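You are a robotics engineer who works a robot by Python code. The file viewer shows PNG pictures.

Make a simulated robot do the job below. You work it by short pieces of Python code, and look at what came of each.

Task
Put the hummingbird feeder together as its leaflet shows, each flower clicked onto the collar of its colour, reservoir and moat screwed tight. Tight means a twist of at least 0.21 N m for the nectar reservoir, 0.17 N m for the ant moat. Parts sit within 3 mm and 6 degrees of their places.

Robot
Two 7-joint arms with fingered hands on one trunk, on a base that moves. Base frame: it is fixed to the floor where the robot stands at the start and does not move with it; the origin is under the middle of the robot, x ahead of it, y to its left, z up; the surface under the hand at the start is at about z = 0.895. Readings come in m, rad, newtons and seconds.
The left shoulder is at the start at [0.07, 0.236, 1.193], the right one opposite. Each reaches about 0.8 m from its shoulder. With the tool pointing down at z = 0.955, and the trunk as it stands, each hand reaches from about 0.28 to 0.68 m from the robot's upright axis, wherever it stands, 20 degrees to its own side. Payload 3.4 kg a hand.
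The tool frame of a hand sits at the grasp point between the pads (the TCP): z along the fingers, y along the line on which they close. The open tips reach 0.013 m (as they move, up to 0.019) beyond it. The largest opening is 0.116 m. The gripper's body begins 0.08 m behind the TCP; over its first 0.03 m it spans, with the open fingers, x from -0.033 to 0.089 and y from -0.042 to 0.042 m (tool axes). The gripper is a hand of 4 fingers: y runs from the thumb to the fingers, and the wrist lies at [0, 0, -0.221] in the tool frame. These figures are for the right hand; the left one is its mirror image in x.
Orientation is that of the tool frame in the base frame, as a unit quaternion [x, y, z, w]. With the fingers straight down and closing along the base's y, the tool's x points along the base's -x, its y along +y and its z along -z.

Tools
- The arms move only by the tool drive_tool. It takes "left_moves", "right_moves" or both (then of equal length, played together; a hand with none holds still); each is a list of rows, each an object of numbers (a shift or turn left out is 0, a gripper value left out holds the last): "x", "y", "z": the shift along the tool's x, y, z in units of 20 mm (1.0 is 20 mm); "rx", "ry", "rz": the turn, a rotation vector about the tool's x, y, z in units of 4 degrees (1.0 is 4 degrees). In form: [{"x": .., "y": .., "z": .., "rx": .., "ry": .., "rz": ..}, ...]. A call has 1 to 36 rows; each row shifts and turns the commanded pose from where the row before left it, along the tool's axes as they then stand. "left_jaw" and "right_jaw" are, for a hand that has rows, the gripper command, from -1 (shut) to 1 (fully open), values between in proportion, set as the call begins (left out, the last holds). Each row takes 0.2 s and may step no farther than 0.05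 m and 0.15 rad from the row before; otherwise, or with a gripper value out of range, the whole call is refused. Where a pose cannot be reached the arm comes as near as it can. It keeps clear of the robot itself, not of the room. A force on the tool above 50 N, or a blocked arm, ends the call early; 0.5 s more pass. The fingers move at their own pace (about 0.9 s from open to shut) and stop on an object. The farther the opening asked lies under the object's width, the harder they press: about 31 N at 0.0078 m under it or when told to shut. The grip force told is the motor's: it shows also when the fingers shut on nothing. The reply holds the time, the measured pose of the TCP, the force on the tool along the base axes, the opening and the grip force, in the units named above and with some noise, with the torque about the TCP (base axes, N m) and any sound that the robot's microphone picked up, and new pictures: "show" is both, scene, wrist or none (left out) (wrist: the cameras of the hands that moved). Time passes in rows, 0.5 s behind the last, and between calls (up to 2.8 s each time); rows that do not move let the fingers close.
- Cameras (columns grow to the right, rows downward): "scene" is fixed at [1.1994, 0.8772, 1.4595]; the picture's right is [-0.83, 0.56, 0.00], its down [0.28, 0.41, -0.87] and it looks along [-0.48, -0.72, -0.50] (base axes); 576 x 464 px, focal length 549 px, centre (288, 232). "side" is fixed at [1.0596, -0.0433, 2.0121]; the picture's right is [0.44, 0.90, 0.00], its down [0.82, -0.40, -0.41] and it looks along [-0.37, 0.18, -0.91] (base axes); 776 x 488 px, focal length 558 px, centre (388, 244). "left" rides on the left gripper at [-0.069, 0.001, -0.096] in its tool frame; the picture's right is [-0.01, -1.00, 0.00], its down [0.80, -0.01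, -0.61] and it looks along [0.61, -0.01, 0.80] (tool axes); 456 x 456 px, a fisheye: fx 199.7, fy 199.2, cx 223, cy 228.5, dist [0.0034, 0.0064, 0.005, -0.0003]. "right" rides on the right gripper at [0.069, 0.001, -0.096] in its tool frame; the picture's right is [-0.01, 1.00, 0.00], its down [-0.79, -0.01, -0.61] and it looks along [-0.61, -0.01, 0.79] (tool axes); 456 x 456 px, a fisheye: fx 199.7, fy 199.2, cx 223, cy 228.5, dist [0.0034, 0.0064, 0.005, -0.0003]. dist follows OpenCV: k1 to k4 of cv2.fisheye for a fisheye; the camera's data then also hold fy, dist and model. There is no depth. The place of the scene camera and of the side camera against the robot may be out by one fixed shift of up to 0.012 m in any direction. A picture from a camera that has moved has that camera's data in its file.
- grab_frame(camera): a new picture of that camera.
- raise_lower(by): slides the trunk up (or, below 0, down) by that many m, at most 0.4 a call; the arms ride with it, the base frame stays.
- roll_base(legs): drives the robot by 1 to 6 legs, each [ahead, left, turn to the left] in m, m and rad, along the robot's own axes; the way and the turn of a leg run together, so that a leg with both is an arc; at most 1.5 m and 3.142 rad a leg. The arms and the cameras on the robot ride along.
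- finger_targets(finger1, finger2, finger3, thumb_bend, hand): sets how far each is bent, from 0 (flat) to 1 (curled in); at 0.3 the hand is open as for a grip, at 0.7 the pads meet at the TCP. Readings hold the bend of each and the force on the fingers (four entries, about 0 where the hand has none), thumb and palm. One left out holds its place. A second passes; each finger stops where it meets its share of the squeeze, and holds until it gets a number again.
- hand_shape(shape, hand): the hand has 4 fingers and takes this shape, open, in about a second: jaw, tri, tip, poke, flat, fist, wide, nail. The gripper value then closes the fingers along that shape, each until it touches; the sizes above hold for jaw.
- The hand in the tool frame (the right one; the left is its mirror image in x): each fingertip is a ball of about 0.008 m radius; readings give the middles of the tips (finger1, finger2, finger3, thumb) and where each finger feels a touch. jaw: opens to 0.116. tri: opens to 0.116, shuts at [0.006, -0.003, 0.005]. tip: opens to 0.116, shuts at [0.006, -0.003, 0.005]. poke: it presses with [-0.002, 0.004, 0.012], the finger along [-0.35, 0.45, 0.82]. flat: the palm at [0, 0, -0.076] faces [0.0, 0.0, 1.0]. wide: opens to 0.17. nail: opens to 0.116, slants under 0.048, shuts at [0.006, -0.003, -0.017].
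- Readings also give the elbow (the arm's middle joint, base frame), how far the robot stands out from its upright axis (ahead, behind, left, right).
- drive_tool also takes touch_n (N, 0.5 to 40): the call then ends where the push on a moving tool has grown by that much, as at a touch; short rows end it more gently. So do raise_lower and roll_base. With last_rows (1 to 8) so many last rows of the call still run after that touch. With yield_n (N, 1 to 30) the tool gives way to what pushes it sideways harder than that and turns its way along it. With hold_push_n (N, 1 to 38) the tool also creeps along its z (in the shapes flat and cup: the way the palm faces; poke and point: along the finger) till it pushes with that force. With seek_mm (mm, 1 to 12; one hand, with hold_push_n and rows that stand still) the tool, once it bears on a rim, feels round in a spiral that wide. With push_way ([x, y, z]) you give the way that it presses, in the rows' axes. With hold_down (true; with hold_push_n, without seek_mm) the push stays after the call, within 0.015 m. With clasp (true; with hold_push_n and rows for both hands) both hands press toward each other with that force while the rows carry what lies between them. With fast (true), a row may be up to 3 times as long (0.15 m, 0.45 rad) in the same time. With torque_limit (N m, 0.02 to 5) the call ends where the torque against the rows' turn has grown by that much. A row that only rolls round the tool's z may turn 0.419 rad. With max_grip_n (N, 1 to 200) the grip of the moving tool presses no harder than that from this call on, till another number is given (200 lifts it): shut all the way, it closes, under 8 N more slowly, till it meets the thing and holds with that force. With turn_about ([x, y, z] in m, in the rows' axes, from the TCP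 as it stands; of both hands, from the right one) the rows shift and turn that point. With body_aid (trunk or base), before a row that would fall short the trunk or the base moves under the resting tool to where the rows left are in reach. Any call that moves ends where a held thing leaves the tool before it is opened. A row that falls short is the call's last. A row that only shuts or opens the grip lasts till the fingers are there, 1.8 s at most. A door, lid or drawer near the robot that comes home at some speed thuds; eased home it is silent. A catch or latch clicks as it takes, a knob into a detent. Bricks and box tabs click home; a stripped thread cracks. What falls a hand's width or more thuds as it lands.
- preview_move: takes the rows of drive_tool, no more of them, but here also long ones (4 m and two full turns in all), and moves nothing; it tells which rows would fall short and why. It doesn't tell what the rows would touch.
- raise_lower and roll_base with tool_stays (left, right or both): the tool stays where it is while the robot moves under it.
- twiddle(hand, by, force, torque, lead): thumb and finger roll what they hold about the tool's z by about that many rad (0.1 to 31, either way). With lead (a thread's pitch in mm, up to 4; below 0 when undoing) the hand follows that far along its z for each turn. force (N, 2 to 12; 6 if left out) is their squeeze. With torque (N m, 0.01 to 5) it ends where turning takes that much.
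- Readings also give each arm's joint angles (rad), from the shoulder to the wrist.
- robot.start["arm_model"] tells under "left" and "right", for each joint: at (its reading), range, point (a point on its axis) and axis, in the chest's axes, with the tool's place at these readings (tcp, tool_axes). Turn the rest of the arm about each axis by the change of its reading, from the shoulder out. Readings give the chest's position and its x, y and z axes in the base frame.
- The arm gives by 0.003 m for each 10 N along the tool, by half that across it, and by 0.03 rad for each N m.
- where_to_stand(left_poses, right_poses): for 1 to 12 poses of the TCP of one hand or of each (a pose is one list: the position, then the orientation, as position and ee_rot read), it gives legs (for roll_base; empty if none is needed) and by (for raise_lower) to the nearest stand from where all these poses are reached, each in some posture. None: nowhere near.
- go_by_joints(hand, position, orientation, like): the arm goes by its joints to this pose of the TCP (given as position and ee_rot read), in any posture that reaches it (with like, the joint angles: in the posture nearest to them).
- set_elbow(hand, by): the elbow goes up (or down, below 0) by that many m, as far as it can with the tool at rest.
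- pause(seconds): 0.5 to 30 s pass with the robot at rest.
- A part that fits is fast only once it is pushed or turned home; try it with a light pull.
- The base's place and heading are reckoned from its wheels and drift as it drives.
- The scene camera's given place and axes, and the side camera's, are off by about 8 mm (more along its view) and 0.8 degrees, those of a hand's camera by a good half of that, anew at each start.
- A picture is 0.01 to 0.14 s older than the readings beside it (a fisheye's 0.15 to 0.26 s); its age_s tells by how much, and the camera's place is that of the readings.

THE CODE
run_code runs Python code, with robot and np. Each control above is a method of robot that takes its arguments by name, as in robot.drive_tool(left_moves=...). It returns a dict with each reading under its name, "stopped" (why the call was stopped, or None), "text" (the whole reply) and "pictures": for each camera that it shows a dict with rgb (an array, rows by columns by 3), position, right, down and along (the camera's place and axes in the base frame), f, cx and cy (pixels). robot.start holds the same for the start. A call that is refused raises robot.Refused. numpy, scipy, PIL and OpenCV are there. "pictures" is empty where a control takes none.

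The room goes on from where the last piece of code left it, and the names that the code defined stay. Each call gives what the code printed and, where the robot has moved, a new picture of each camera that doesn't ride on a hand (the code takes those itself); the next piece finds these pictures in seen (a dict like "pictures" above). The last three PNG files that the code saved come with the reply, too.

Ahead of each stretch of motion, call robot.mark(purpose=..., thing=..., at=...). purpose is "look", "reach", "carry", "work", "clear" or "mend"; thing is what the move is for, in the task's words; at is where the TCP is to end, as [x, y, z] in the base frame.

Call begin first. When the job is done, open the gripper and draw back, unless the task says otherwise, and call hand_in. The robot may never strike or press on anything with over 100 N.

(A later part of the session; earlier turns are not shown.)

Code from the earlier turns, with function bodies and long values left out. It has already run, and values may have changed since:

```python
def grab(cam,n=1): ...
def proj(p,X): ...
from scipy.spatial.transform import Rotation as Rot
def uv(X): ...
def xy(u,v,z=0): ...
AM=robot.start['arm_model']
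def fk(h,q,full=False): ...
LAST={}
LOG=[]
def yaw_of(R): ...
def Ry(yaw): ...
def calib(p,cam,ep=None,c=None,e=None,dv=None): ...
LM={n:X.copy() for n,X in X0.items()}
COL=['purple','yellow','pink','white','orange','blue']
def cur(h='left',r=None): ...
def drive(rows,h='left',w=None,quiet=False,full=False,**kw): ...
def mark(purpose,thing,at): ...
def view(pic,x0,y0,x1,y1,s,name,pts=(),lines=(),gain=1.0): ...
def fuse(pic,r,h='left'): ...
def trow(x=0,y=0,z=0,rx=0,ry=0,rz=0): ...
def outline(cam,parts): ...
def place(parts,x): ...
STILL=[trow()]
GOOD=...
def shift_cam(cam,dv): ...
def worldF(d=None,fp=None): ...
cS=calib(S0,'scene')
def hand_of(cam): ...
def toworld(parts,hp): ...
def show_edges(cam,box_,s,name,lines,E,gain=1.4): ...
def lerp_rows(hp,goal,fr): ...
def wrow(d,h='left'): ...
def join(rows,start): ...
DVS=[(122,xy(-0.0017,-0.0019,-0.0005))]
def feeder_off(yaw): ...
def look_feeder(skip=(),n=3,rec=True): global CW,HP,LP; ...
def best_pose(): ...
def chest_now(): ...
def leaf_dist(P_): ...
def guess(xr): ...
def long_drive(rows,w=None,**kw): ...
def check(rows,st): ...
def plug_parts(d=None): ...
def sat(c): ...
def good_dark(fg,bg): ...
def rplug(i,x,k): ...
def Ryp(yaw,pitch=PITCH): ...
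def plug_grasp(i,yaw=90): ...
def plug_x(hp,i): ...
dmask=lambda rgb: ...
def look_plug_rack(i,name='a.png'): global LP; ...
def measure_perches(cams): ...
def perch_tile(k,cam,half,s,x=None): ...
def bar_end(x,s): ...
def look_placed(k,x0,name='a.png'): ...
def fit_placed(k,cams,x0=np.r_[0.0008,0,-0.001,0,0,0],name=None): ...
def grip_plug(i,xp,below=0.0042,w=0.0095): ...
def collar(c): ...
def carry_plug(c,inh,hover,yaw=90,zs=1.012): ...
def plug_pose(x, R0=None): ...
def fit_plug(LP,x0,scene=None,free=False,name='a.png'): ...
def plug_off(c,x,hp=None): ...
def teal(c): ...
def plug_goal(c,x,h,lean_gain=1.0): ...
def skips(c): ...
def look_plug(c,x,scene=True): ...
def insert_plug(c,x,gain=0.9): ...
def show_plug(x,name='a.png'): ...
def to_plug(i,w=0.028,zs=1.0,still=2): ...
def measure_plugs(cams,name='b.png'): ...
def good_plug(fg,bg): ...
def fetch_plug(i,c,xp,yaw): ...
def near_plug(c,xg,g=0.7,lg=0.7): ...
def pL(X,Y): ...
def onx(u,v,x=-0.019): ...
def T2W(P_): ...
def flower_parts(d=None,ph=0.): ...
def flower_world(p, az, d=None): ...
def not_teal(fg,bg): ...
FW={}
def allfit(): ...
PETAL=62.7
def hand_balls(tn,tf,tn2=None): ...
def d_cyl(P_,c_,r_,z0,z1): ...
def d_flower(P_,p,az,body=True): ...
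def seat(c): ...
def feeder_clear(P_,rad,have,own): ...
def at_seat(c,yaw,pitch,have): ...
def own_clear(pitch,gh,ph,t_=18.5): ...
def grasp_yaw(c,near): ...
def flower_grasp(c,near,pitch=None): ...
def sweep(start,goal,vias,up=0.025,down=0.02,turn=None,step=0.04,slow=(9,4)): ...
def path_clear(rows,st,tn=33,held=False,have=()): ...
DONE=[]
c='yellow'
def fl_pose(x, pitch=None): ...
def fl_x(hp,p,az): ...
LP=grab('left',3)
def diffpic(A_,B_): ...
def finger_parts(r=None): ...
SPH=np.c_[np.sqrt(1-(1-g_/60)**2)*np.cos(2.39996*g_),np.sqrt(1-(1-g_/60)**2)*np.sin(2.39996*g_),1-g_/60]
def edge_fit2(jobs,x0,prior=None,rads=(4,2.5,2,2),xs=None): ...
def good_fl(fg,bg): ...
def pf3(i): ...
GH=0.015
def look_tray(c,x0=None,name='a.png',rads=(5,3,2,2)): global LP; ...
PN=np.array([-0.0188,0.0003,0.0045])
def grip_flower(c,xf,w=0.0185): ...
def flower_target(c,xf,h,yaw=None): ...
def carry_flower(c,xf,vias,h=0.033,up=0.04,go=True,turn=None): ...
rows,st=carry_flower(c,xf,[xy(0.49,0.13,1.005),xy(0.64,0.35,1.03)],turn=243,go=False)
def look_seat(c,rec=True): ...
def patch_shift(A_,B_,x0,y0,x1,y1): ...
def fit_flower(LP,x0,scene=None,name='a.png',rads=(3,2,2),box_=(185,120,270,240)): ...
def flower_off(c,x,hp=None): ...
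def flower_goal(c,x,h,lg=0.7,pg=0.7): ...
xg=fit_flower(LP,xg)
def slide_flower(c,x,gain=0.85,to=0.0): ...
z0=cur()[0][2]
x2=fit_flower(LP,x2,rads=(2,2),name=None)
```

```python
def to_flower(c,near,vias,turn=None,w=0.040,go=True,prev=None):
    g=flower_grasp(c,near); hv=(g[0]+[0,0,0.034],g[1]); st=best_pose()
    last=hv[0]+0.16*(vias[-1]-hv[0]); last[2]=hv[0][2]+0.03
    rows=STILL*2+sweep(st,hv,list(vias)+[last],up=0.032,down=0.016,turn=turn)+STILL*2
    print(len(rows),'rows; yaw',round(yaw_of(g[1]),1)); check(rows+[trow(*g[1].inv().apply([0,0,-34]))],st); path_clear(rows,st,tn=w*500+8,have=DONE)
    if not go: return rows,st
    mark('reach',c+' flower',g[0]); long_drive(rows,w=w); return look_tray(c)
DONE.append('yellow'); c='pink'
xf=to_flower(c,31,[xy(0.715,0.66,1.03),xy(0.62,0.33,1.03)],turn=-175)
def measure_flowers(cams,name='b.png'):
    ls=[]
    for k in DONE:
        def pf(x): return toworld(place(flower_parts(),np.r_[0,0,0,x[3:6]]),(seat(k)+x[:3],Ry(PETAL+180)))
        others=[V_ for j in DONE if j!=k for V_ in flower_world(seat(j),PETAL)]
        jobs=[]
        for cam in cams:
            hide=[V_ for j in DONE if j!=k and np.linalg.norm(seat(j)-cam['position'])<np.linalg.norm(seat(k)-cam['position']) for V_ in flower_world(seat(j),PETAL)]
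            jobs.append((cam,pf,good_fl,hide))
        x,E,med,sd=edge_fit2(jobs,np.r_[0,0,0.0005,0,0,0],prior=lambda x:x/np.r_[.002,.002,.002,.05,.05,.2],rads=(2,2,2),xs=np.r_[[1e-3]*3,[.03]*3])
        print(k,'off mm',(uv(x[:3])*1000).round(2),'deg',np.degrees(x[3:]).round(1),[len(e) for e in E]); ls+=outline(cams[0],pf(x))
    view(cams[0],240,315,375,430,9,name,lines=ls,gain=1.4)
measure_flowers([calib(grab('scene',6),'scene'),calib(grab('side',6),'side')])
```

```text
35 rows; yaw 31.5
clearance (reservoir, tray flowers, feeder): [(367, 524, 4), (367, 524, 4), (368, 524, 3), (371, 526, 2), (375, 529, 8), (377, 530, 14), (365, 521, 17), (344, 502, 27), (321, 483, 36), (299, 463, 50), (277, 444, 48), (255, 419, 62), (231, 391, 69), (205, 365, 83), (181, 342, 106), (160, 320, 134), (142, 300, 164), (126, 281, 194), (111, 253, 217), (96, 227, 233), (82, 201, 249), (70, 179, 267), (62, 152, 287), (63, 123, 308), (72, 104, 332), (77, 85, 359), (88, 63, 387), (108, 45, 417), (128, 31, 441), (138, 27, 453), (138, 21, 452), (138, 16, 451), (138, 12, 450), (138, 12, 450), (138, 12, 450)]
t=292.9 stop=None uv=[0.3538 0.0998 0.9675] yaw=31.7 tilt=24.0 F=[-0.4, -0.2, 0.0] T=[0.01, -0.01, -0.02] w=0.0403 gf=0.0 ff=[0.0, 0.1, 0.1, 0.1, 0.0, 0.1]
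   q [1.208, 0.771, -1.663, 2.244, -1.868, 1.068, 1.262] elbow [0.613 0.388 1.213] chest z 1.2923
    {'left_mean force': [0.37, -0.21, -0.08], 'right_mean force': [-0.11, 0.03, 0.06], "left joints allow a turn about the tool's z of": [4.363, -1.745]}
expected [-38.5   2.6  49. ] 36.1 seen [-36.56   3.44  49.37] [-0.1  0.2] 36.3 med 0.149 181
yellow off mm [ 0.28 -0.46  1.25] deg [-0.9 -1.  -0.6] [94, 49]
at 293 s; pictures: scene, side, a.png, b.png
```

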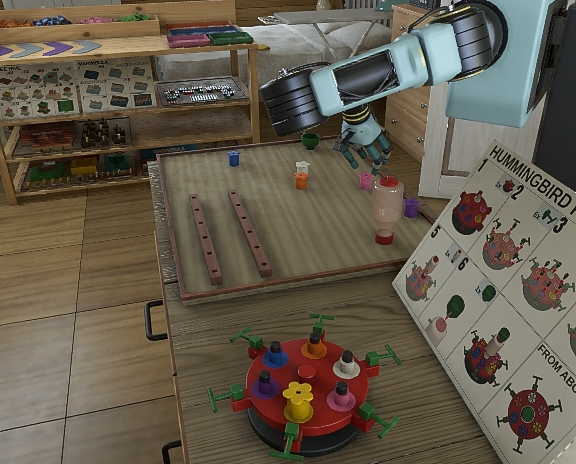

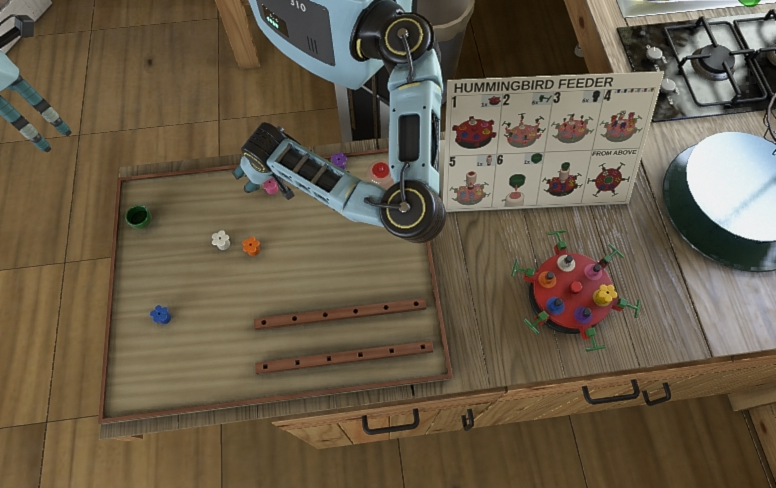

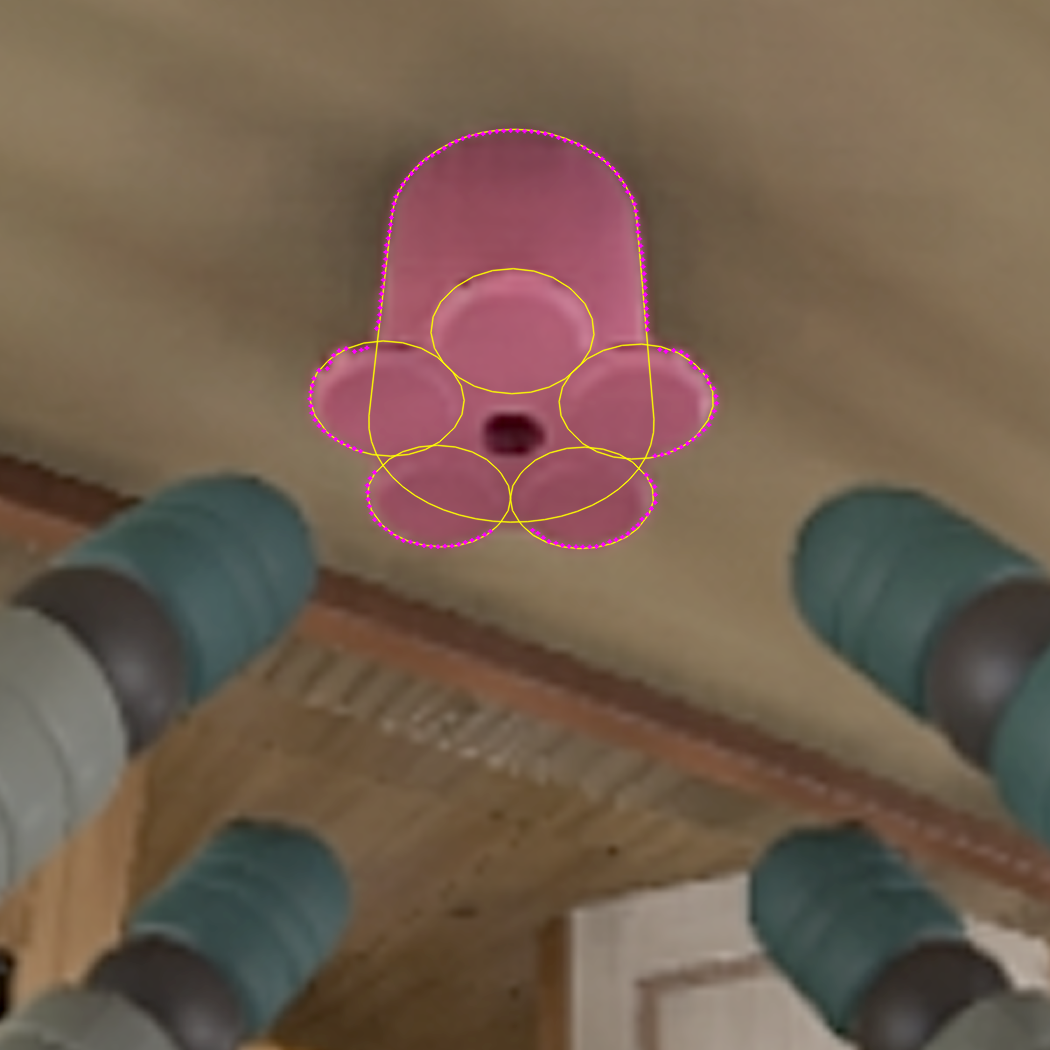

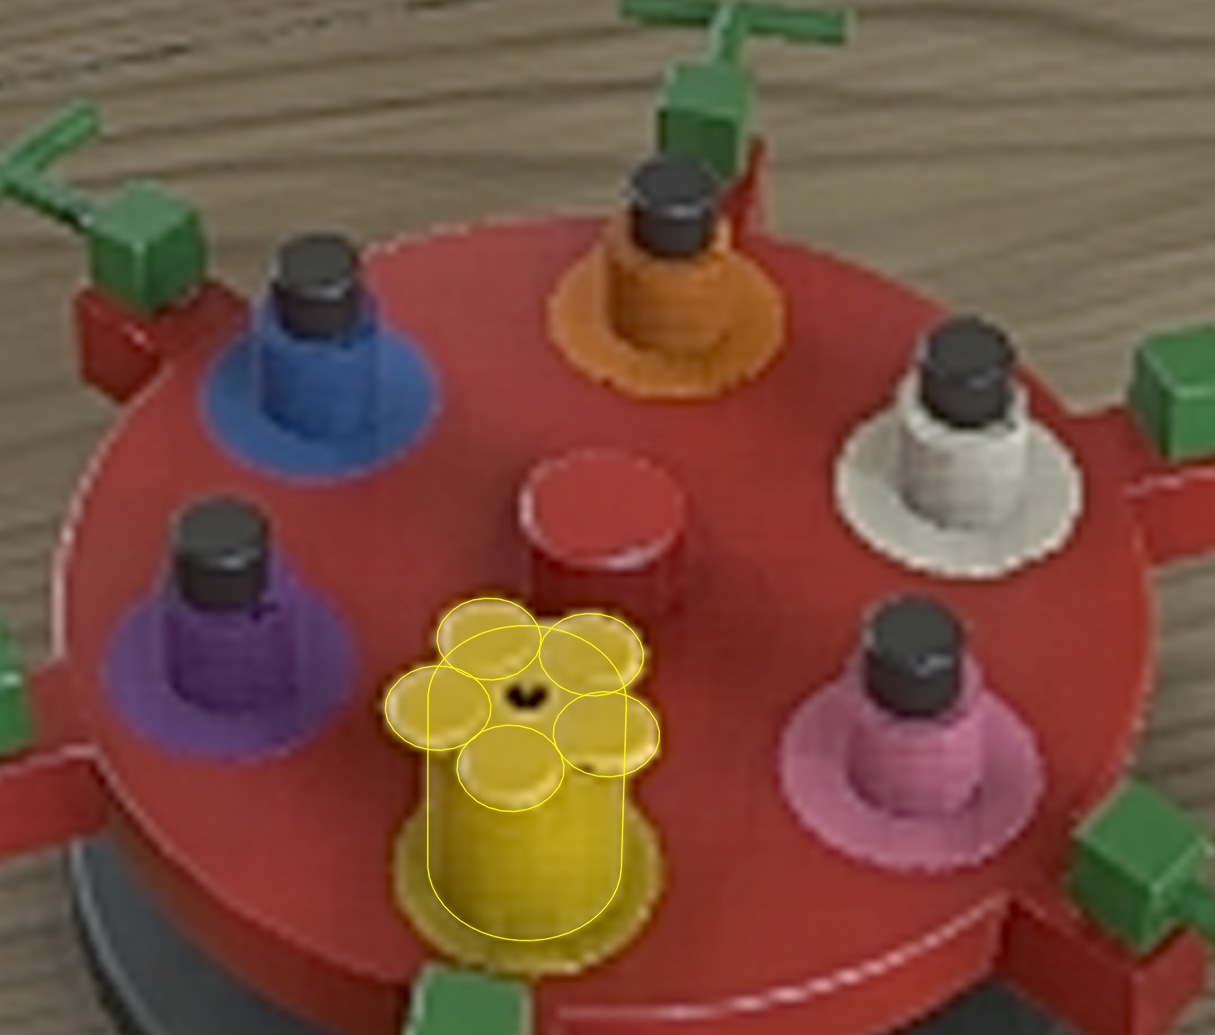

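```python
S=calib(grab('scene',8),'scene'); print('leaflet shift px',patch_shift(cS,S,420,240,570,440))
def jac(q):
    T,Rt,pts=fk('left',q,True); J=np.zeros((6,7)); e=1e-5
    for i in range(7):
        dq=np.array(q,float); dq[i]+=e; T2,R2=fk('left',dq); J[:3,i]=(T2-T)/e; J[3:,i]=Rot.from_matrix(R2@Rt.T).as_rotvec()/e
    return T,Rt,J,pts
def sim(q0,poses,Wt=np.ones(7),bias=None,sub=2):
    cp,cR=chest_now(); q=np.array(q0,float); out=[]
    for p,R in poses:
        pt=cR.T@(p-cp); Rt_=cR.T@R.as_matrix()
        for it in range(sub):
            T,Rt,J,pts=jac(q); e=np.r_[pt-T,Rot.from_matrix(Rt_@Rt.T).as_rotvec()]
            Jw=J/Wt; Jp=np.linalg.pinv(Jw); dq=(Jp@e)/Wt
            if bias is not None and it==0: dq+=((np.eye(7)-Jp@Jw)@(bias(q)*Wt))/Wt
            q=q+dq
        out.append((q.copy(),cp+cR@fk('left',q,True)[2][3]))
    return out
def poses_of(rows,st): return [join(rows[:k],st) for k in range(1,len(rows)+1)]
# the last move, rebuilt
l0=LOG[-2]; st0=cur('left',l0); g=flower_grasp('pink',31); hv=(g[0]+[0,0,0.034],g[1]); vias=[xy(0.715,0.66,1.03),xy(0.62,0.33,1.03)]
last=hv[0]+0.16*(vias[-1]-hv[0]); last[2]=hv[0][2]+0.03
M1=(l0['left_joint angles'],poses_of(sweep(st0,hv,vias+[last],up=0.032,down=0.016,turn=-175),st0),LOG[-1]['left_joint angles'])
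i266=[i for i,l in enumerate(LOG) if abs(l['time']-266.5)<.01][0]
M2=(LOG[i266]['left_joint angles'],poses_of(rows,st)[21:],LOG[i266+1]['left_joint angles'])
M3=(LOG[i266-2]['left_joint angles'],poses_of(rows,st)[:21],LOG[i266-1]['left_joint angles'])
for M in(M1,M2,M3):
    o=sim(M[0],M[1]); print('sim',o[-1][0].round(2),uv(o[-1][1]).round(3),'real',M[2],'min leaf',round(min(leaf_dist(e) for _,e in o),3))
print([(l['time'],l['left_joint angles'][0],l['left_elbow'][2]) for l in LOG[-48:]])
```

```text
leaflet shift px (array([ 0.11, -0.06], dtype=float32), 0.994)
sim [ 1.22  0.77 -1.67  2.23 -1.85  1.06  1.25] [0.613 0.388 1.216] real [1.208, 0.771, -1.663, 2.244, -1.868, 1.068, 1.262] min leaf 0.133
sim [ 1.88  2.49 -1.8   1.57 -1.96  1.16  1.97] [0.357 0.685 1.225] real [1.81, 2.491, -1.798, 1.576, -1.911, 1.117, 1.983] min leaf 0.076
sim [ 1.91  1.85 -2.03  2.22 -1.83  1.7   1.26] [0.517 0.636 1.264] real [1.944, 1.881, -2.046, 2.246, -1.843, 1.719, 1.257] min leaf 0.224
[(166.0, 0.731, 1.3552), (167.6, 1.642, 1.2792), (168.6, 1.656, 1.2769), (170.8, 1.681, 1.277), (171.7, 1.684, 1.2733), (177.3, 1.398, 1.2812), (178.3, 1.365, 1.2794), (180.1, 1.365, 1.2794), (185.6, 1.649, 1.2782), (187.2, 1.717, 1.2725), (189.6, 1.754, 1.2653), (195.7, 1.503, 1.2809), (196.7, 1.463, 1.2749), (198.4, 1.464, 1.2749), (203.5, 1.625, 1.279), (204.9, 1.634, 1.2808), (207.1, 1.651, 1.2717), (208.1, 1.653, 1.2746), (214.5, 1.529, 1.2803), (215.5, 1.494, 1.2771), (217.4, 1.494, 1.2771), (222.7, 1.621, 1.2774), (224.0, 1.646, 1.2728), (224.9, 1.646, 1.2749), (227.1, 1.66, 1.2711), (227.7, 1.662, 1.2689), (234.1, 1.552, 1.2817), (235.1, 1.518, 1.2759), (237.0, 1.518, 1.2759), (242.3, 1.71, 1.2657), (243.4, 1.733, 1.2634), (245.6, 1.74, 1.261), (246.3, 1.74, 1.2605), (254.0, 1.536, 1.2794), (256.7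, 1.475, 1.265), (258.2, 1.408, 1.2473), (259.4, 1.41, 1.2453), (265.2, 1.944, 1.2617), (266.5, 1.599, 1.2907), (270.9, 1.81, 1.2387), (272.1, 1.576, 1.284), (273.9, 1.578, 1.2825), (277.2, 1.595, 1.2779), (278.9, 1.599, 1.2761), (280.3, 1.595, 1.2778), (281.8, 1.593, 1.2778), (283.2, 1.59, 1.279), (292.9, 1.208, 1.2128)]
at 293 s; pictures: none, as the robot has not moved
```

```python
def swivel(q,dz):
    """joint angles after set_elbow by dz"""
    q=np.array(q,float); T0,R0,pts=fk('left',q,True); z1=pts[3][2]+dz
    for it in range(60):
        T,Rt,J,pts=jac(q); n=np.linalg.svd(J)[2][-1]; g_=(fk('left',q+1e-4*n,True)[2][3][2]-pts[3][2])/1e-4
        q=q+n*np.clip((z1-pts[3][2])/g_,-.05,.05)+np.linalg.pinv(J)@np.r_[T0-T,Rot.from_matrix(R0@Rt.T).as_rotvec()]
    return q
def arm_report(q0,poses,label=''):
    o=sim(q0,poses); Q=np.array([q for q,_ in o]); lo,hi=np.array(AM['left']['range']).T
    cp,cR=chest_now(); dmin=[];rmin=[]
    for q,e in o:
        pts=cp+fk('left',q,True)[2]@cR.T; seg=np.array([pts[1]+(pts[3]-pts[1])*f_ for f_ in(.4,.7,1)]+[pts[3]+(pts[5]-pts[3])*f_ for f_ in(.3,.6,1)])
        dmin.append(min(leaf_dist(s) for s in seg)); rmin.append(d_cyl(seg,LM['stud'],.03,.9,1.048).min())
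    print(label,'leaflet',round(min(dmin),3),'reservoir',round(min(rmin),3),'end q',Q[-1].round(2),'elbow',uv(o[-1][1]).round(3),'limit margin',np.minimum(Q-lo,hi-Q).min(0).round(2))
    return Q[-1]
def predict_trip(c,near,vias,turn=None,dzs=(0,.03,.06),q0=None):
    g=flower_grasp(c,near); x_=fl_x(g,FW[c][:3],np.degrees(FW[c][3])); t_=flower_target(c,x_,0.033)
    nr=t_[0]+0.25*(vias[-1]-t_[0]); nr[2]=t_[0][2]+0.02
    ps=[(g[0]+[0,0,.017],g[1]),g]+poses_of(sweep(g,t_,list(vias)+[nr],up=0.04,down=0.013,turn=turn),g)+[(t_[0]-[0,0,.033],t_[1])]
    return [arm_report(swivel(LAST['left_joint angles'] if q0 is None else q0,dz),ps,f'{c} elbow+{dz}') for dz in dzs]
VP=[xy(0.45,0.16,1.005),xy(0.585,0.35,1.03)]
qs=predict_trip('pink',31,VP)
```

```text
pink elbow+0 leaflet 0.16 reservoir 0.152 end q [ 1.35  2.02 -1.96  1.12 -1.35  1.5  -1.89] elbow [0.473 0.665 1.302] limit margin [1.61 0.37 0.61 0.24 0.93 0.38 1.11]
pink elbow+0.03 leaflet 0.15 reservoir 0.164 end q [ 1.55  2.05 -1.99  1.12 -1.49  1.59 -1.88] elbow [0.463 0.669 1.283] limit margin [1.42 0.35 0.58 0.24 0.98 0.27 1.12]
pink elbow+0.06 leaflet 0.138 reservoir 0.177 end q [ 1.72  2.09 -2.    1.12 -1.63  1.67 -1.88] elbow [0.456 0.671 1.264] limit margin [1.2  0.33 0.54 0.24 1.02 0.17 1.12]
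at 293 s; pictures: none, as the robot has not moved
```

```python
def grip_flower(c,xf,wo=0.05):
    ax=Rot.from_rotvec(fl_pose(xf)[3:]).apply([0,0,1]); d=(xf[:3]-ax*GH-PN)*1000; v=ax*(d@ax); lat=d-v
    drive([trow(*(v*.1+lat*.7)),trow(*(v*.25+lat*.3)),trow(*(v*.34)),trow(*(v*.22)),trow(*(v*.09))]+STILL*2,w=wo)
    x0=np.r_[xf[:3]-d/1000,xf[3:]]; x=look_tray(c,x0,name=None,rads=(4,2.5,2))
    e=(x[:3]-ax*GH-PN)*1000; print('off',e.round(2)); assert np.linalg.norm(e)<5
    rows=STILL*3
    if np.linalg.norm(e)>1.3: rows=[trow(*(e*.8))]+STILL*2; x[:3]-=e*.8/1000
    r=drive(rows,w=0.0,max_grip_n=20); print(r['left_fingertips'],r['left_bend'])
    assert 12<r['left_finger forces'][0]<35 and 12<r['left_finger forces'][4]<35
    return look_tray(c,x,name='b.png',rads=(3,2,2))
xf=grip_flower(c,xf)
rows,st=carry_flower(c,xf,VP,go=False); arm_report(LAST['left_joint angles'],poses_of(rows,st))
mark('carry',c+' flower',join(rows,st)[0]); long_drive(rows)
look_seat(c); xg=fit_flower(LP,xf); flower_off(c,xg)
view(CW,0,0,456,456,2.2,'c.png',lines=[l for k in COL for l in outline(CW,worldF()['disc_'+k] if k not in DONE else flower_world(seat(k)+[0,0,.001],PETAL))])
```

```text
t=294.4 stop=None uv=[0.3497 0.1023 0.9337] yaw=31.7 tilt=24.0 F=[0.4, -1.1, -0.2] T=[0.02, 0.02, 0.01] w=0.0495 gf=0.1 ff=[0.0, 0.1, 0.0, 0.0, 0.0, 0.1]
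   q [1.154, 0.749, -1.723, 2.192, -1.951, 1.009, 1.258] elbow [0.605 0.385 1.201] chest z 1.2939
    {'left_mean force': [0.2, 0.05, -0.21], 'right_mean force': [0.39, 0.63, 0.05], "left joints allow a turn about the tool's z of": [4.712, -2.618]}
expected [-26.7  -1.4  17.5] 36.1 seen [-26.43  -0.5   19.3 ] [ 0.2 -0. ] 35.0 med 0.177 223
off [-1.57 -0.81  1.07]
t=295.6 stop=None uv=[0.3507 0.1028 0.9334] yaw=31.7 tilt=24.0 F=[0.0, 0.2, 0.5] T=[0.0, 0.03, -0.01] w=0.0228 gf=0.0 ff=[1.1, 0.0, 0.0, 0.0, 1.2, 0.0]
   q [1.152, 0.749, -1.723, 2.187, -1.951, 1.007, 1.253] elbow [0.605 0.385 1.201] chest z 1.2939
    {'left_mean force': [-0.26, -0.1, 0.08], 'left_touch': [[-0.0183, 0.0133, 0.0051], None, None, [-0.0179, -0.0123, 0.0044]], 'right_mean force': [-0.22, -0.03, -0.05], "left joints allow a turn about the tool's z of": [4.538, -2.618]}
[[-0.0185, 0.02, 0.005], [0.0185, 0.0224, 0.0042], [0.0188, -0.0188, 0.0038], [-0.018, -0.0194, 0.0048]] [0.62, 0.61, 0.62, 0.63]
Traceback (most recent call last):
  File "code134", line 12, in <module>
    xf=grip_flower(c,xf)
  File "code134", line 10, in grip_flower
    assert 12<r['left_finger forces'][0]<35 and 12<r['left_finger forces'][4]<35
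           ^^^^^^^^^^^^^^^^^^^^^^^^^^^^^^^^^^^^^^^^^^^^^^^^^^^^^^^^^^^^^^^^^^^^^
AssertionError
at 296 s; pictures: scene, side
```

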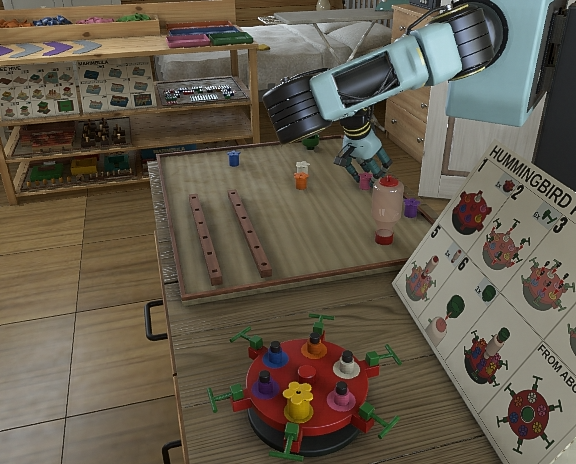

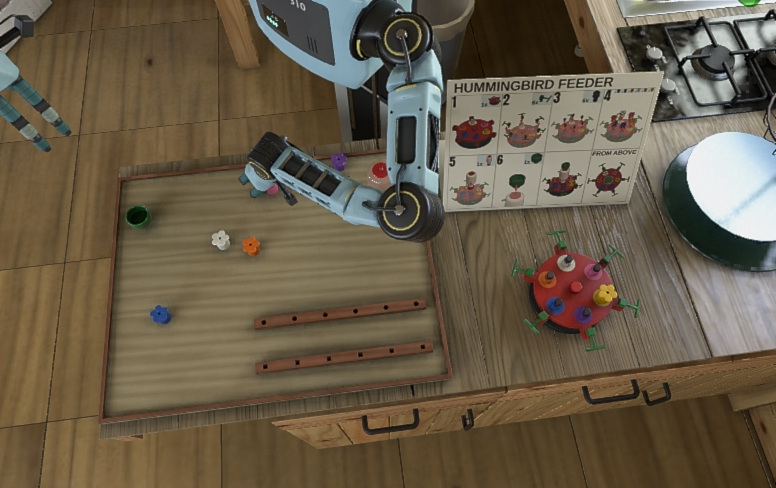

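```python
r=drive(STILL*2); print(r['left_fingertips'])
assert 12<r['left_finger forces'][0]<35 and 12<r['left_finger forces'][4]<35
xf=look_tray(c,np.r_[-0.025,0,0.018,xf[3:]],name='b.png',rads=(3,2,2))
rows,st=carry_flower(c,xf,VP,go=False); arm_report(LAST['left_joint angles'],poses_of(rows,st))
mark('carry',c+' flower',join(rows,st)[0]); long_drive(rows)
look_seat(c); xg=fit_flower(LP,xf); flower_off(c,xg)
view(CW,0,0,456,456,2.2,'c.png',lines=[l for k in COL for l in outline(CW,worldF()['disc_'+k] if k not in DONE else flower_world(seat(k)+[0,0,.001],PETAL))])
```

```text
t=296.7 stop=None uv=[0.3507 0.1028 0.9334] yaw=31.7 tilt=24.0 F=[-0.7, 0.5, 0.1] T=[-0.04, 0.03, 0.01] w=0.0206 gf=18.3 ff=[0.6, 0.0, 0.0, 0.1, 0.5, 0.0]
   q [1.152, 0.749, -1.724, 2.187, -1.953, 1.007, 1.253] elbow [0.605 0.385 1.201] chest z 1.2939
    {'left_mean force': [0.04, -0.03, 0.15], 'left_touch': [[-0.0187, 0.0134, 0.0045], None, None, [-0.0178, -0.0124, 0.0036]], 'right_mean force': [0.13, -0.13, 0.1], "left joints allow a turn about the tool's z of": [4.538, -2.618]}
[[-0.0189, 0.0201, 0.0037], [0.0188, 0.0213, 0.0039], [0.0188, -0.0056, 0.0049], [-0.0179, -0.019, 0.0037]]
Traceback (most recent call last):
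  File "code135", line 3, in <module>
    assert 12<r['left_finger forces'][0]<35 and 12<r['left_finger forces'][4]<35
           ^^^^^^^^^^^^^^^^^^^^^^^^^^^^^^^^^^^^^^^^^^^^^^^^^^^^^^^^^^^^^^^^^^^^^
AssertionError
at 297 s; pictures: scene, side
```

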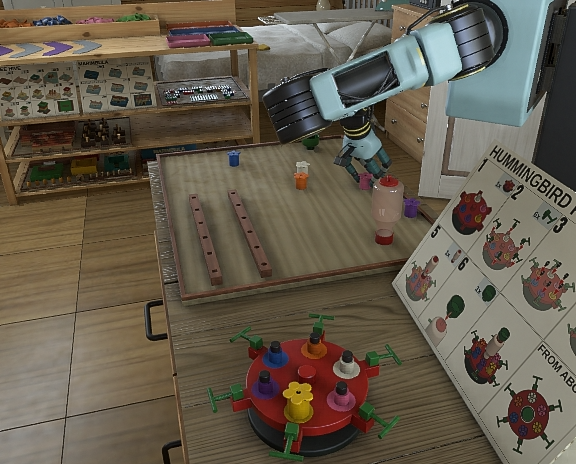

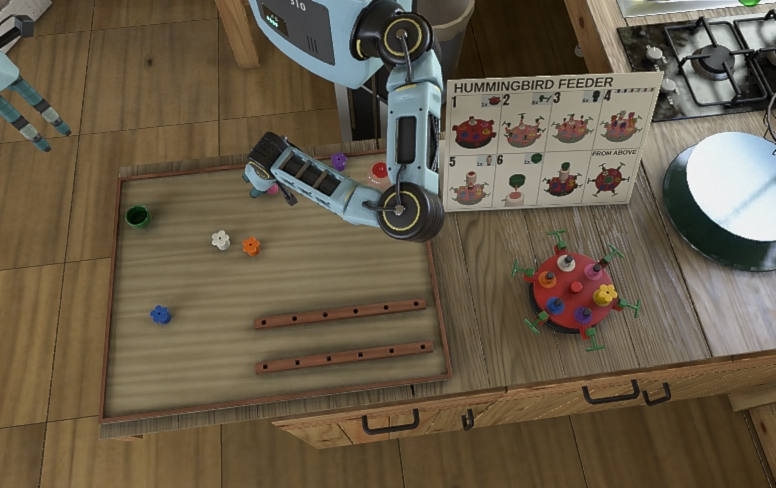

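```python
r=drive(STILL*3,w=0.0); print(r['left_fingertips'],r['left_bend'])
LP=grab('left',2); view(LP,120,120,340,300,5,'a.png',gain=1.3)
```

```text
t=297.4 stop=None uv=[0.3507 0.1028 0.9334] yaw=31.7 tilt=24.0 F=[0.0, -0.5, 0.6] T=[0.03, 0.01, 0.0] w=0.0187 gf=20.5 ff=[18.8, 0.0, 0.0, 0.0, 18.8, 0.0]
   q [1.152, 0.749, -1.724, 2.187, -1.953, 1.007, 1.253] elbow [0.605 0.385 1.201] chest z 1.2939
    {'left_mean force': [-0.04, 0.07, -0.24], 'left_touch': [[-0.019, 0.014, 0.0041], None, None, [-0.0185, -0.0123, 0.0046]], 'right_mean force': [-0.26, -0.04, 0.15], "left joints allow a turn about the tool's z of": [4.538, -2.618]}
[[-0.0193, 0.0181, 0.0043], [0.0181, 0.0115, 0.0023], [0.0191, 0.0022, 0.0004], [-0.0183, -0.0177, 0.0032]] [0.63, 0.68, 0.75, 0.62]
at 297 s; pictures: scene, side, a.png
```

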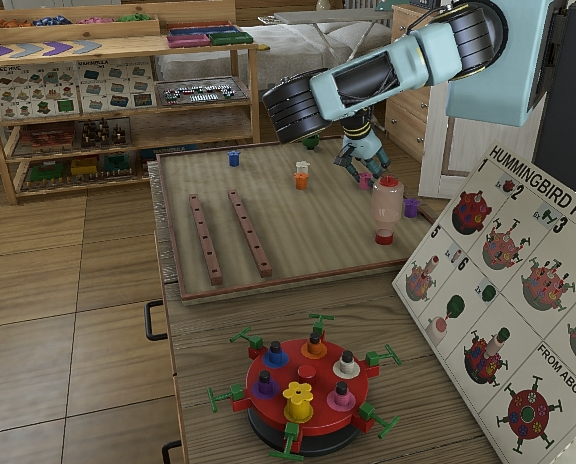

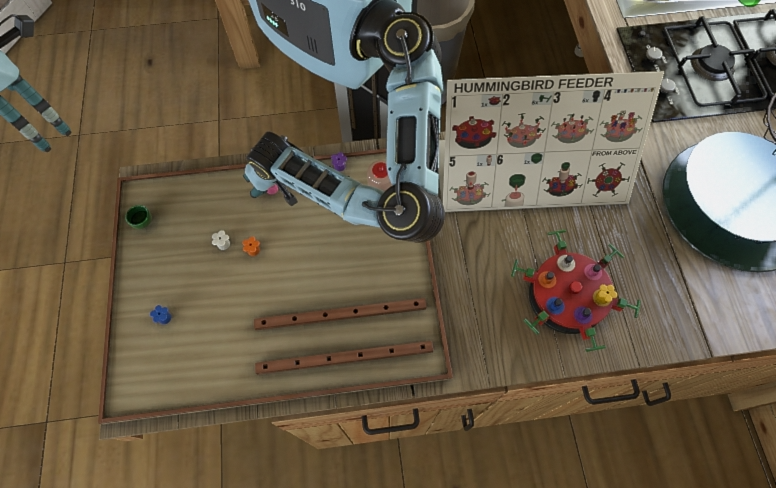

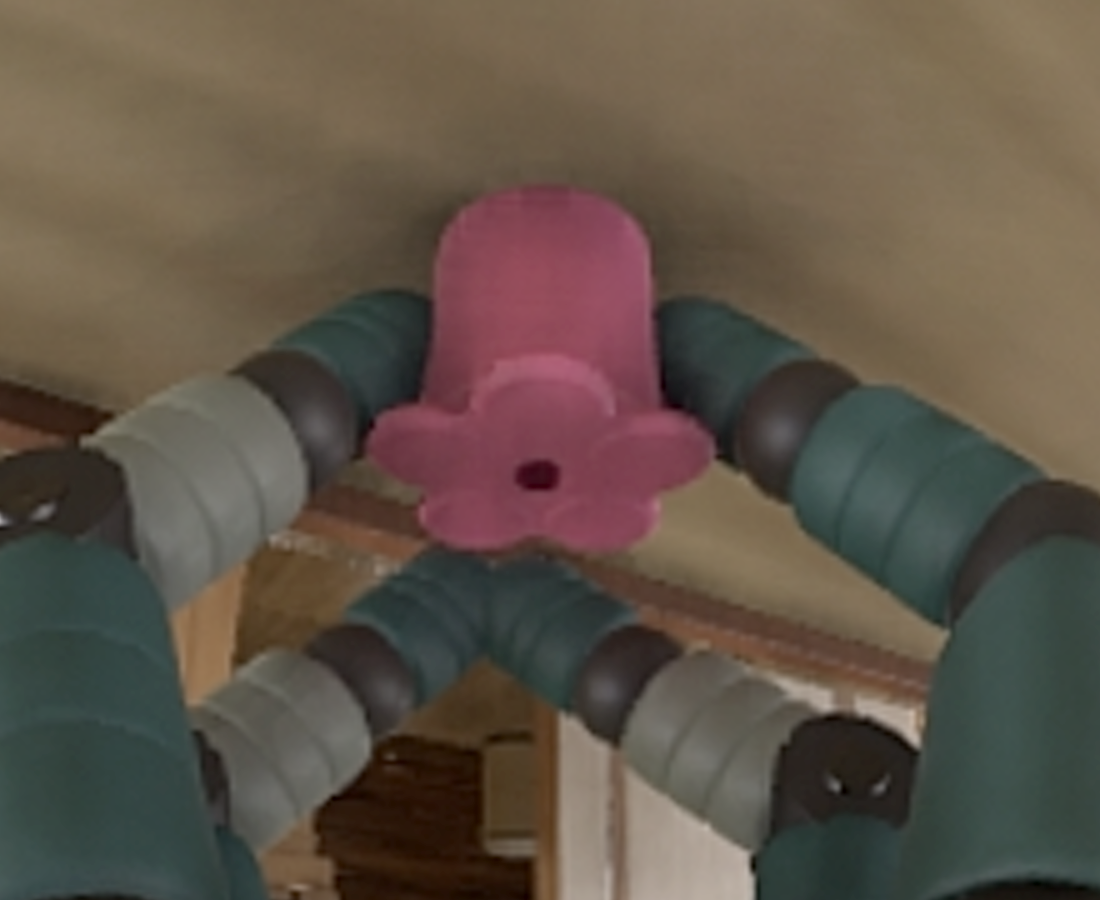

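```python
def finger_parts(r=None):
    r=r or LAST; T_=np.array(r['left_fingertips']); out=[]
    for tp_,s in zip(T_,(1,1,-1,-1)):
        t_=s*tp_[1]*1000; k=(t_-12.5)/10; x_=np.sign(tp_[0])*19
        a=np.array([x_,s*t_,tp_[2]*1000]); b=np.array([x_,s*(t_+9.5-1.3*k),-10.2]); c_=np.array([x_,s*(t_+26.5-3.5*k),-33.5-k]); d=np.array([x_,s*27,-80])
        sp=lambda q,r_:(q+r_*SPH)/1000
        out+=[np.vstack([sp(a,8.2),sp(b,8.6)]),np.vstack([sp(b,8.6),sp(c_,10.5)]),np.vstack([sp(c_,10.5),sp(d,11)])]
    return out
xf=look_tray(c,np.r_[-0.025,0,0.018,xf[3:]],name='b.png',rads=(3,2,2))
rows,st=carry_flower(c,xf,VP,go=False); arm_report(LAST['left_joint angles'],poses_of(rows,st))
mark('carry',c+' flower',join(rows,st)[0]); long_drive(rows)
look_seat(c); xg=fit_flower(LP,xf); flower_off(c,xg)
view(CW,0,0,456,456,2.2,'c.png',lines=[l for k in COL for l in outline(CW,worldF()['disc_'+k] if k not in DONE else flower_world(seat(k)+[0,0,.001],PETAL))])
```

```text
expected [-26.1  -1.3  16.7] 36.1 seen [-24.68  -0.23  16.85] [1.7 0.9] 35.2 med 0.146 126
29 rows, yaw -9.39143151606314
clearance (reservoir, tray flowers, feeder): [(125, 88, 447), (129, 90, 449), (136, 95, 450), (138, 102, 452), (134, 93, 442), (125, 84, 420), (114, 84, 397), (99, 90, 373), (86, 112, 348), (73, 137, 322), (70, 168, 295), (78, 202, 260), (89, 230, 225), (106, 251, 191), (124, 273, 158), (142, 295, 127), (165, 320, 96), (188, 346, 66), (214, 375, 39), (242, 404, 30), (274, 433, 26), (308, 465, 20), (343, 497, 16), (371, 523, 29), (385, 536, 28), (385, 534, 21), (385, 533, 18), (385, 533, 18), (385, 533, 18)]
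 leaflet 0.162 reservoir 0.154 end q [ 1.32  2.09 -1.83  1.21 -1.42  1.56 -1.86] elbow [0.457 0.671 1.316] limit margin [1.63 0.36 0.74 0.24 0.93 0.4  1.14]
t=304.2 stop=None uv=[0.6487 0.7641 1.0027] yaw=-9.1 tilt=23.2 F=[0.6, 0.1, 0.1] T=[0.02, -0.03, -0.03] w=0.0184 gf=20.3 ff=[18.4, 0.0, 0.0, 0.0, 18.3, 0.0]
   q [1.309, 2.108, -1.824, 1.215, -1.414, 1.552, -1.866] elbow [0.455 0.673 1.316] chest z 1.2922
    {'left_mean force': [0.04, 0.17, 0.06], 'left_touch': [[-0.0191, 0.0135, 0.0039], None, None, [-0.0181, -0.0128, 0.0026]], 'right_mean force': [-0.2, 0.02, -0.01], "left joints allow a turn about the tool's z of": [1.047, -4.887]}
seen-read mm [-0.2081 -1.8949 -0.9304] deg [-0.25  0.44  0.09] | vs picture pose [-0.1484 -1.2818 -0.301 ]
flower [-25.54  -0.06  16.49] [ 0.7 -0. ] 36.6 [0. 0. 0.] med 0.122 [130] sd [0.08 0.05 0.12] [0.4 0.4 0.7]
rim from seat (ahead, side, down) mm [ -0.24   2.36 -30.22] lean deg [-0.5  0.6] petal error -1.0
at 304 s; pictures: scene, side, b.png, a.png, c.png
```

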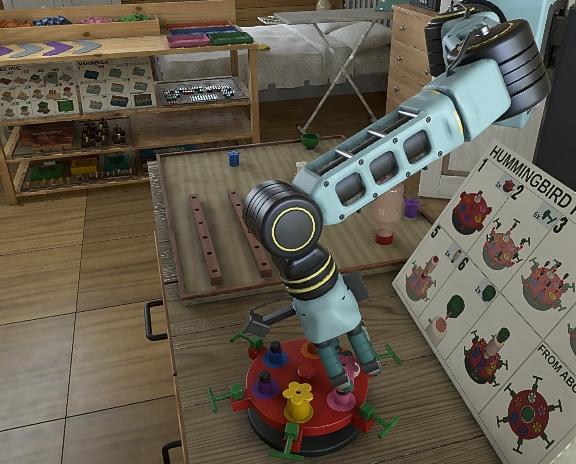

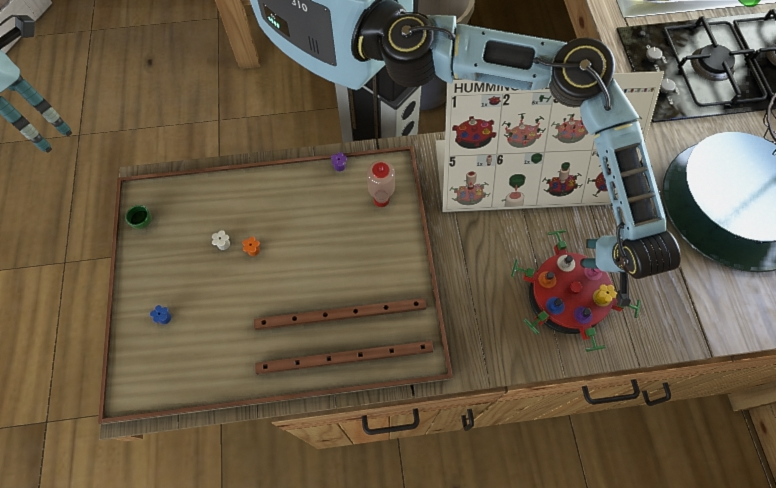

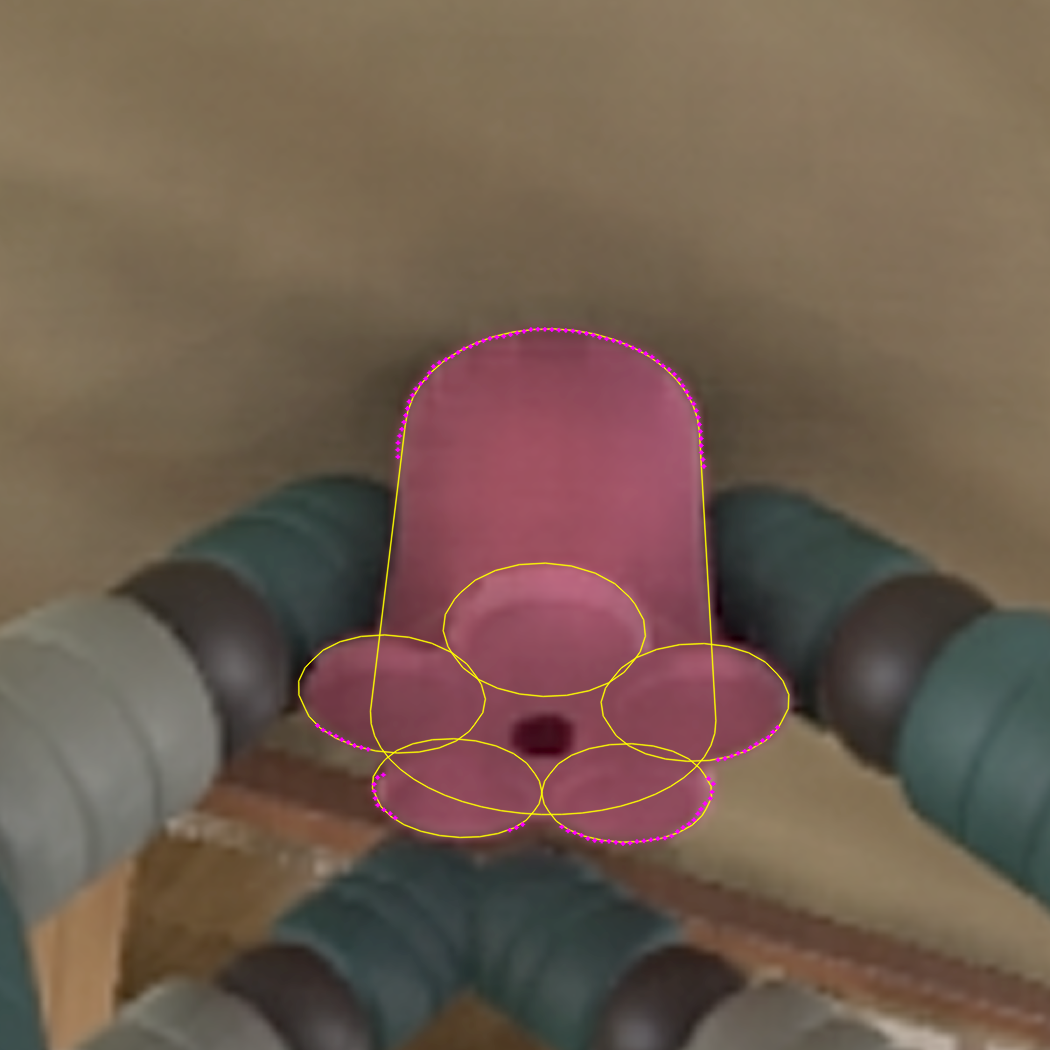

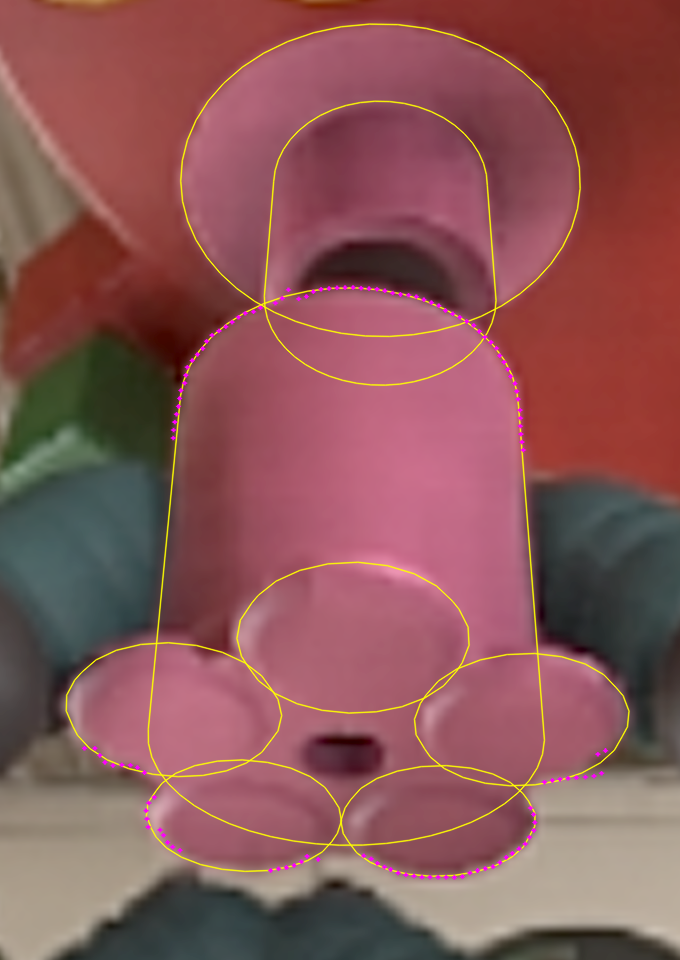

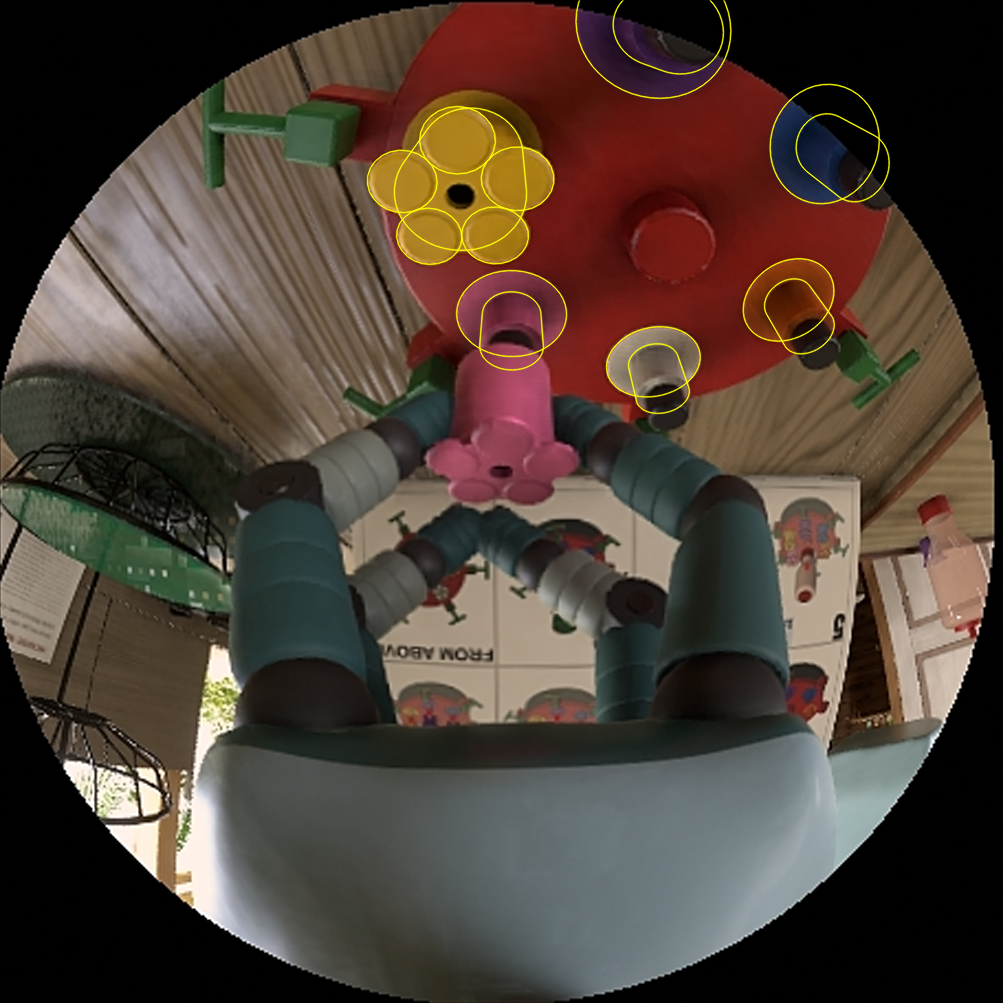

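```python
FLP={}
def placed_parts(k):
    x=FLP.get(k,np.r_[0,0,0.0008,0,0,0]); return toworld(place(flower_parts(),np.r_[0,0,0,x[3:6]]),(seat(k)+x[:3],Ry(PETAL+180)))
def learn_flower(k,cam,hide):
    pf=lambda x:toworld(place(flower_parts(),np.r_[0,0,0,x[3:6]]),(seat(k)+x[:3],Ry(PETAL+180)))
    x,E,med,sd=edge_fit2([(cam,pf,good_fl,hide)],np.r_[0,0,0.0008,0,0,0],prior=lambda x:(x-[0,0,.0008,0,0,0])/np.r_[.0003,.0003,.0005,.01,.01,.2],rads=(3,2,2),xs=np.r_[[1e-3]*3,[.03]*3])
    print(k,'placed at',(uv(x[:3])*1000).round(2),np.degrees(x[3:]).round(1),len(E[0]),round(med,3)); FLP[k]=x
learn_flower('yellow',CW,toworld(finger_parts(),HP))
def look_seat(c,rec=True,held=None,name=None):
    global LP,HP,CW
    LP=grab('left',3); c0=calib(fuse(LP,LAST),'left'); h0=hand_of(c0); c1=shift_cam(c0,np.r_[feeder_off(yaw_of(h0[1])),0,0,0]); h1=hand_of(c1)
    hide=toworld(finger_parts()+(place(flower_parts(),fl_pose(held)) if held is not None else []),h1); F=worldF(); o=c1['position']
    mv=lambda parts,x:[Rot.from_rotvec(-x[3:]).apply(V_-o-x[:3])+o for V_ in parts]
    jobs=[]
    for k in COL:
        front=[V_ for j in DONE if j!=k and np.linalg.norm(seat(j)-o)<np.linalg.norm(seat(k)-o) for V_ in placed_parts(j)]
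        q=proj(c1,seat(k)+[0,0,0.02 if k in DONE else 0])
        if np.hypot(*(q-227.5))>205: continue
        if k in DONE and k not in FLP: continue
        parts=placed_parts(k) if k in DONE else F['disc_'+k]
        jobs.append((c1,(lambda x,p=parts:mv(p,x)),good_fl if k in DONE else GOOD['disc'],hide+front+RIM(c1)))
    x,E,med,sd=edge_fit2(jobs,np.zeros(6),prior=lambda x:x/np.r_[[.003]*3,[.006]*3],rads=(5,3,2,2),xs=np.r_[[1e-3]*3,[.01]*3])
    CW=shift_cam(c1,x); HP=hand_of(CW)
    print('seen-read mm',(uv(HP[0]-h0[0])*1000).round(2),'deg',np.degrees(uv((HP[1]*h0[1].inv()).as_rotvec())).round(2),'med',round(med,3),[len(e) for e in E])
    if rec: DVS.append((yaw_of(h0[1]),HP[0]-h0[0]))
    if name: show_edges(c1,(20,0,440,260),3.5,name,[l for j in jobs for l in outline(c1,j[1](x))],np.vstack(E),gain=1.3)
RIM=lambda cam:[]
def near_flower(c,x,g=0.8):
    o=flower_off(c,x)[0]; goal=flower_goal(c,x,0.0195); goal=(goal[0]+(1-g)*Ry(yaw_of(HP[1])).apply([o[0]/1000,o[1]/1000,0]),goal[1])
    drive(lerp_rows(HP,goal,[(.8,.1),(1,.4),(1,.8),(1,1)])+STILL*2); look_seat(c,held=x,name='b.png'); return flower_off(c,x)
look_seat(c,rec=False,held=xg)
o=near_flower(c,xg); x2=fit_flower(LP,xg,rads=(2,2)); flower_off(c,x2)
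```

```text
yellow placed at [-0.17  0.02  0.7 ] [ 0.2  0.2 -0.4] 230 0.152
seen-read mm [-0.23 -1.89 -0.96] deg [-0.26  0.46  0.08] med 0.141 [229, 105, 103, 107]
rim from seat (ahead, side, down) mm [ -0.21   2.35 -30.18] lean deg [-0.5  0.6] petal error -1.1
t=305.5 stop=None uv=[0.6477 0.7612 0.9918] yaw=-8.8 tilt=23.4 F=[0.2, -0.5, -0.2] T=[0.0, -0.02, 0.03] w=0.0183 gf=20.0 ff=[17.8, 0.0, 0.0, 0.0, 17.9, 0.1]
   q [1.323, 2.089, -1.868, 1.197, -1.393, 1.527, -1.862] elbow [0.459 0.669 1.312] chest z 1.2922
    {'left_mean force': [0.05, 0.15, 0.02], 'left_touch': [[-0.0197, 0.0135, 0.0049], None, None, [-0.0184, -0.012, 0.0041]], 'right_mean force': [0.43, 0.07, -0.33], "left joints allow a turn about the tool's z of": [1.047, -4.887]}
seen-read mm [ 0.01 -3.42 -0.83] deg [-0.23  0.41  0.12] med 0.158 [258, 83, 82, 110]
rim from seat (ahead, side, down) mm [ -0.44  -1.12 -19.15] lean deg [-0.3  0.2] petal error -0.5
flower [-26.13   0.02  16.36] [-0.9 -0.9] 35.2 [0. 0. 0.] med 0.156 [129] sd [0.08 0.06 0.13] [0.3 0.4 0.5]
rim from seat (ahead, side, down) mm [ -1.03  -1.03 -19.02] lean deg [-1.2  1.8] petal error 0.9
at 306 s; pictures: scene, side, b.png, a.png
```

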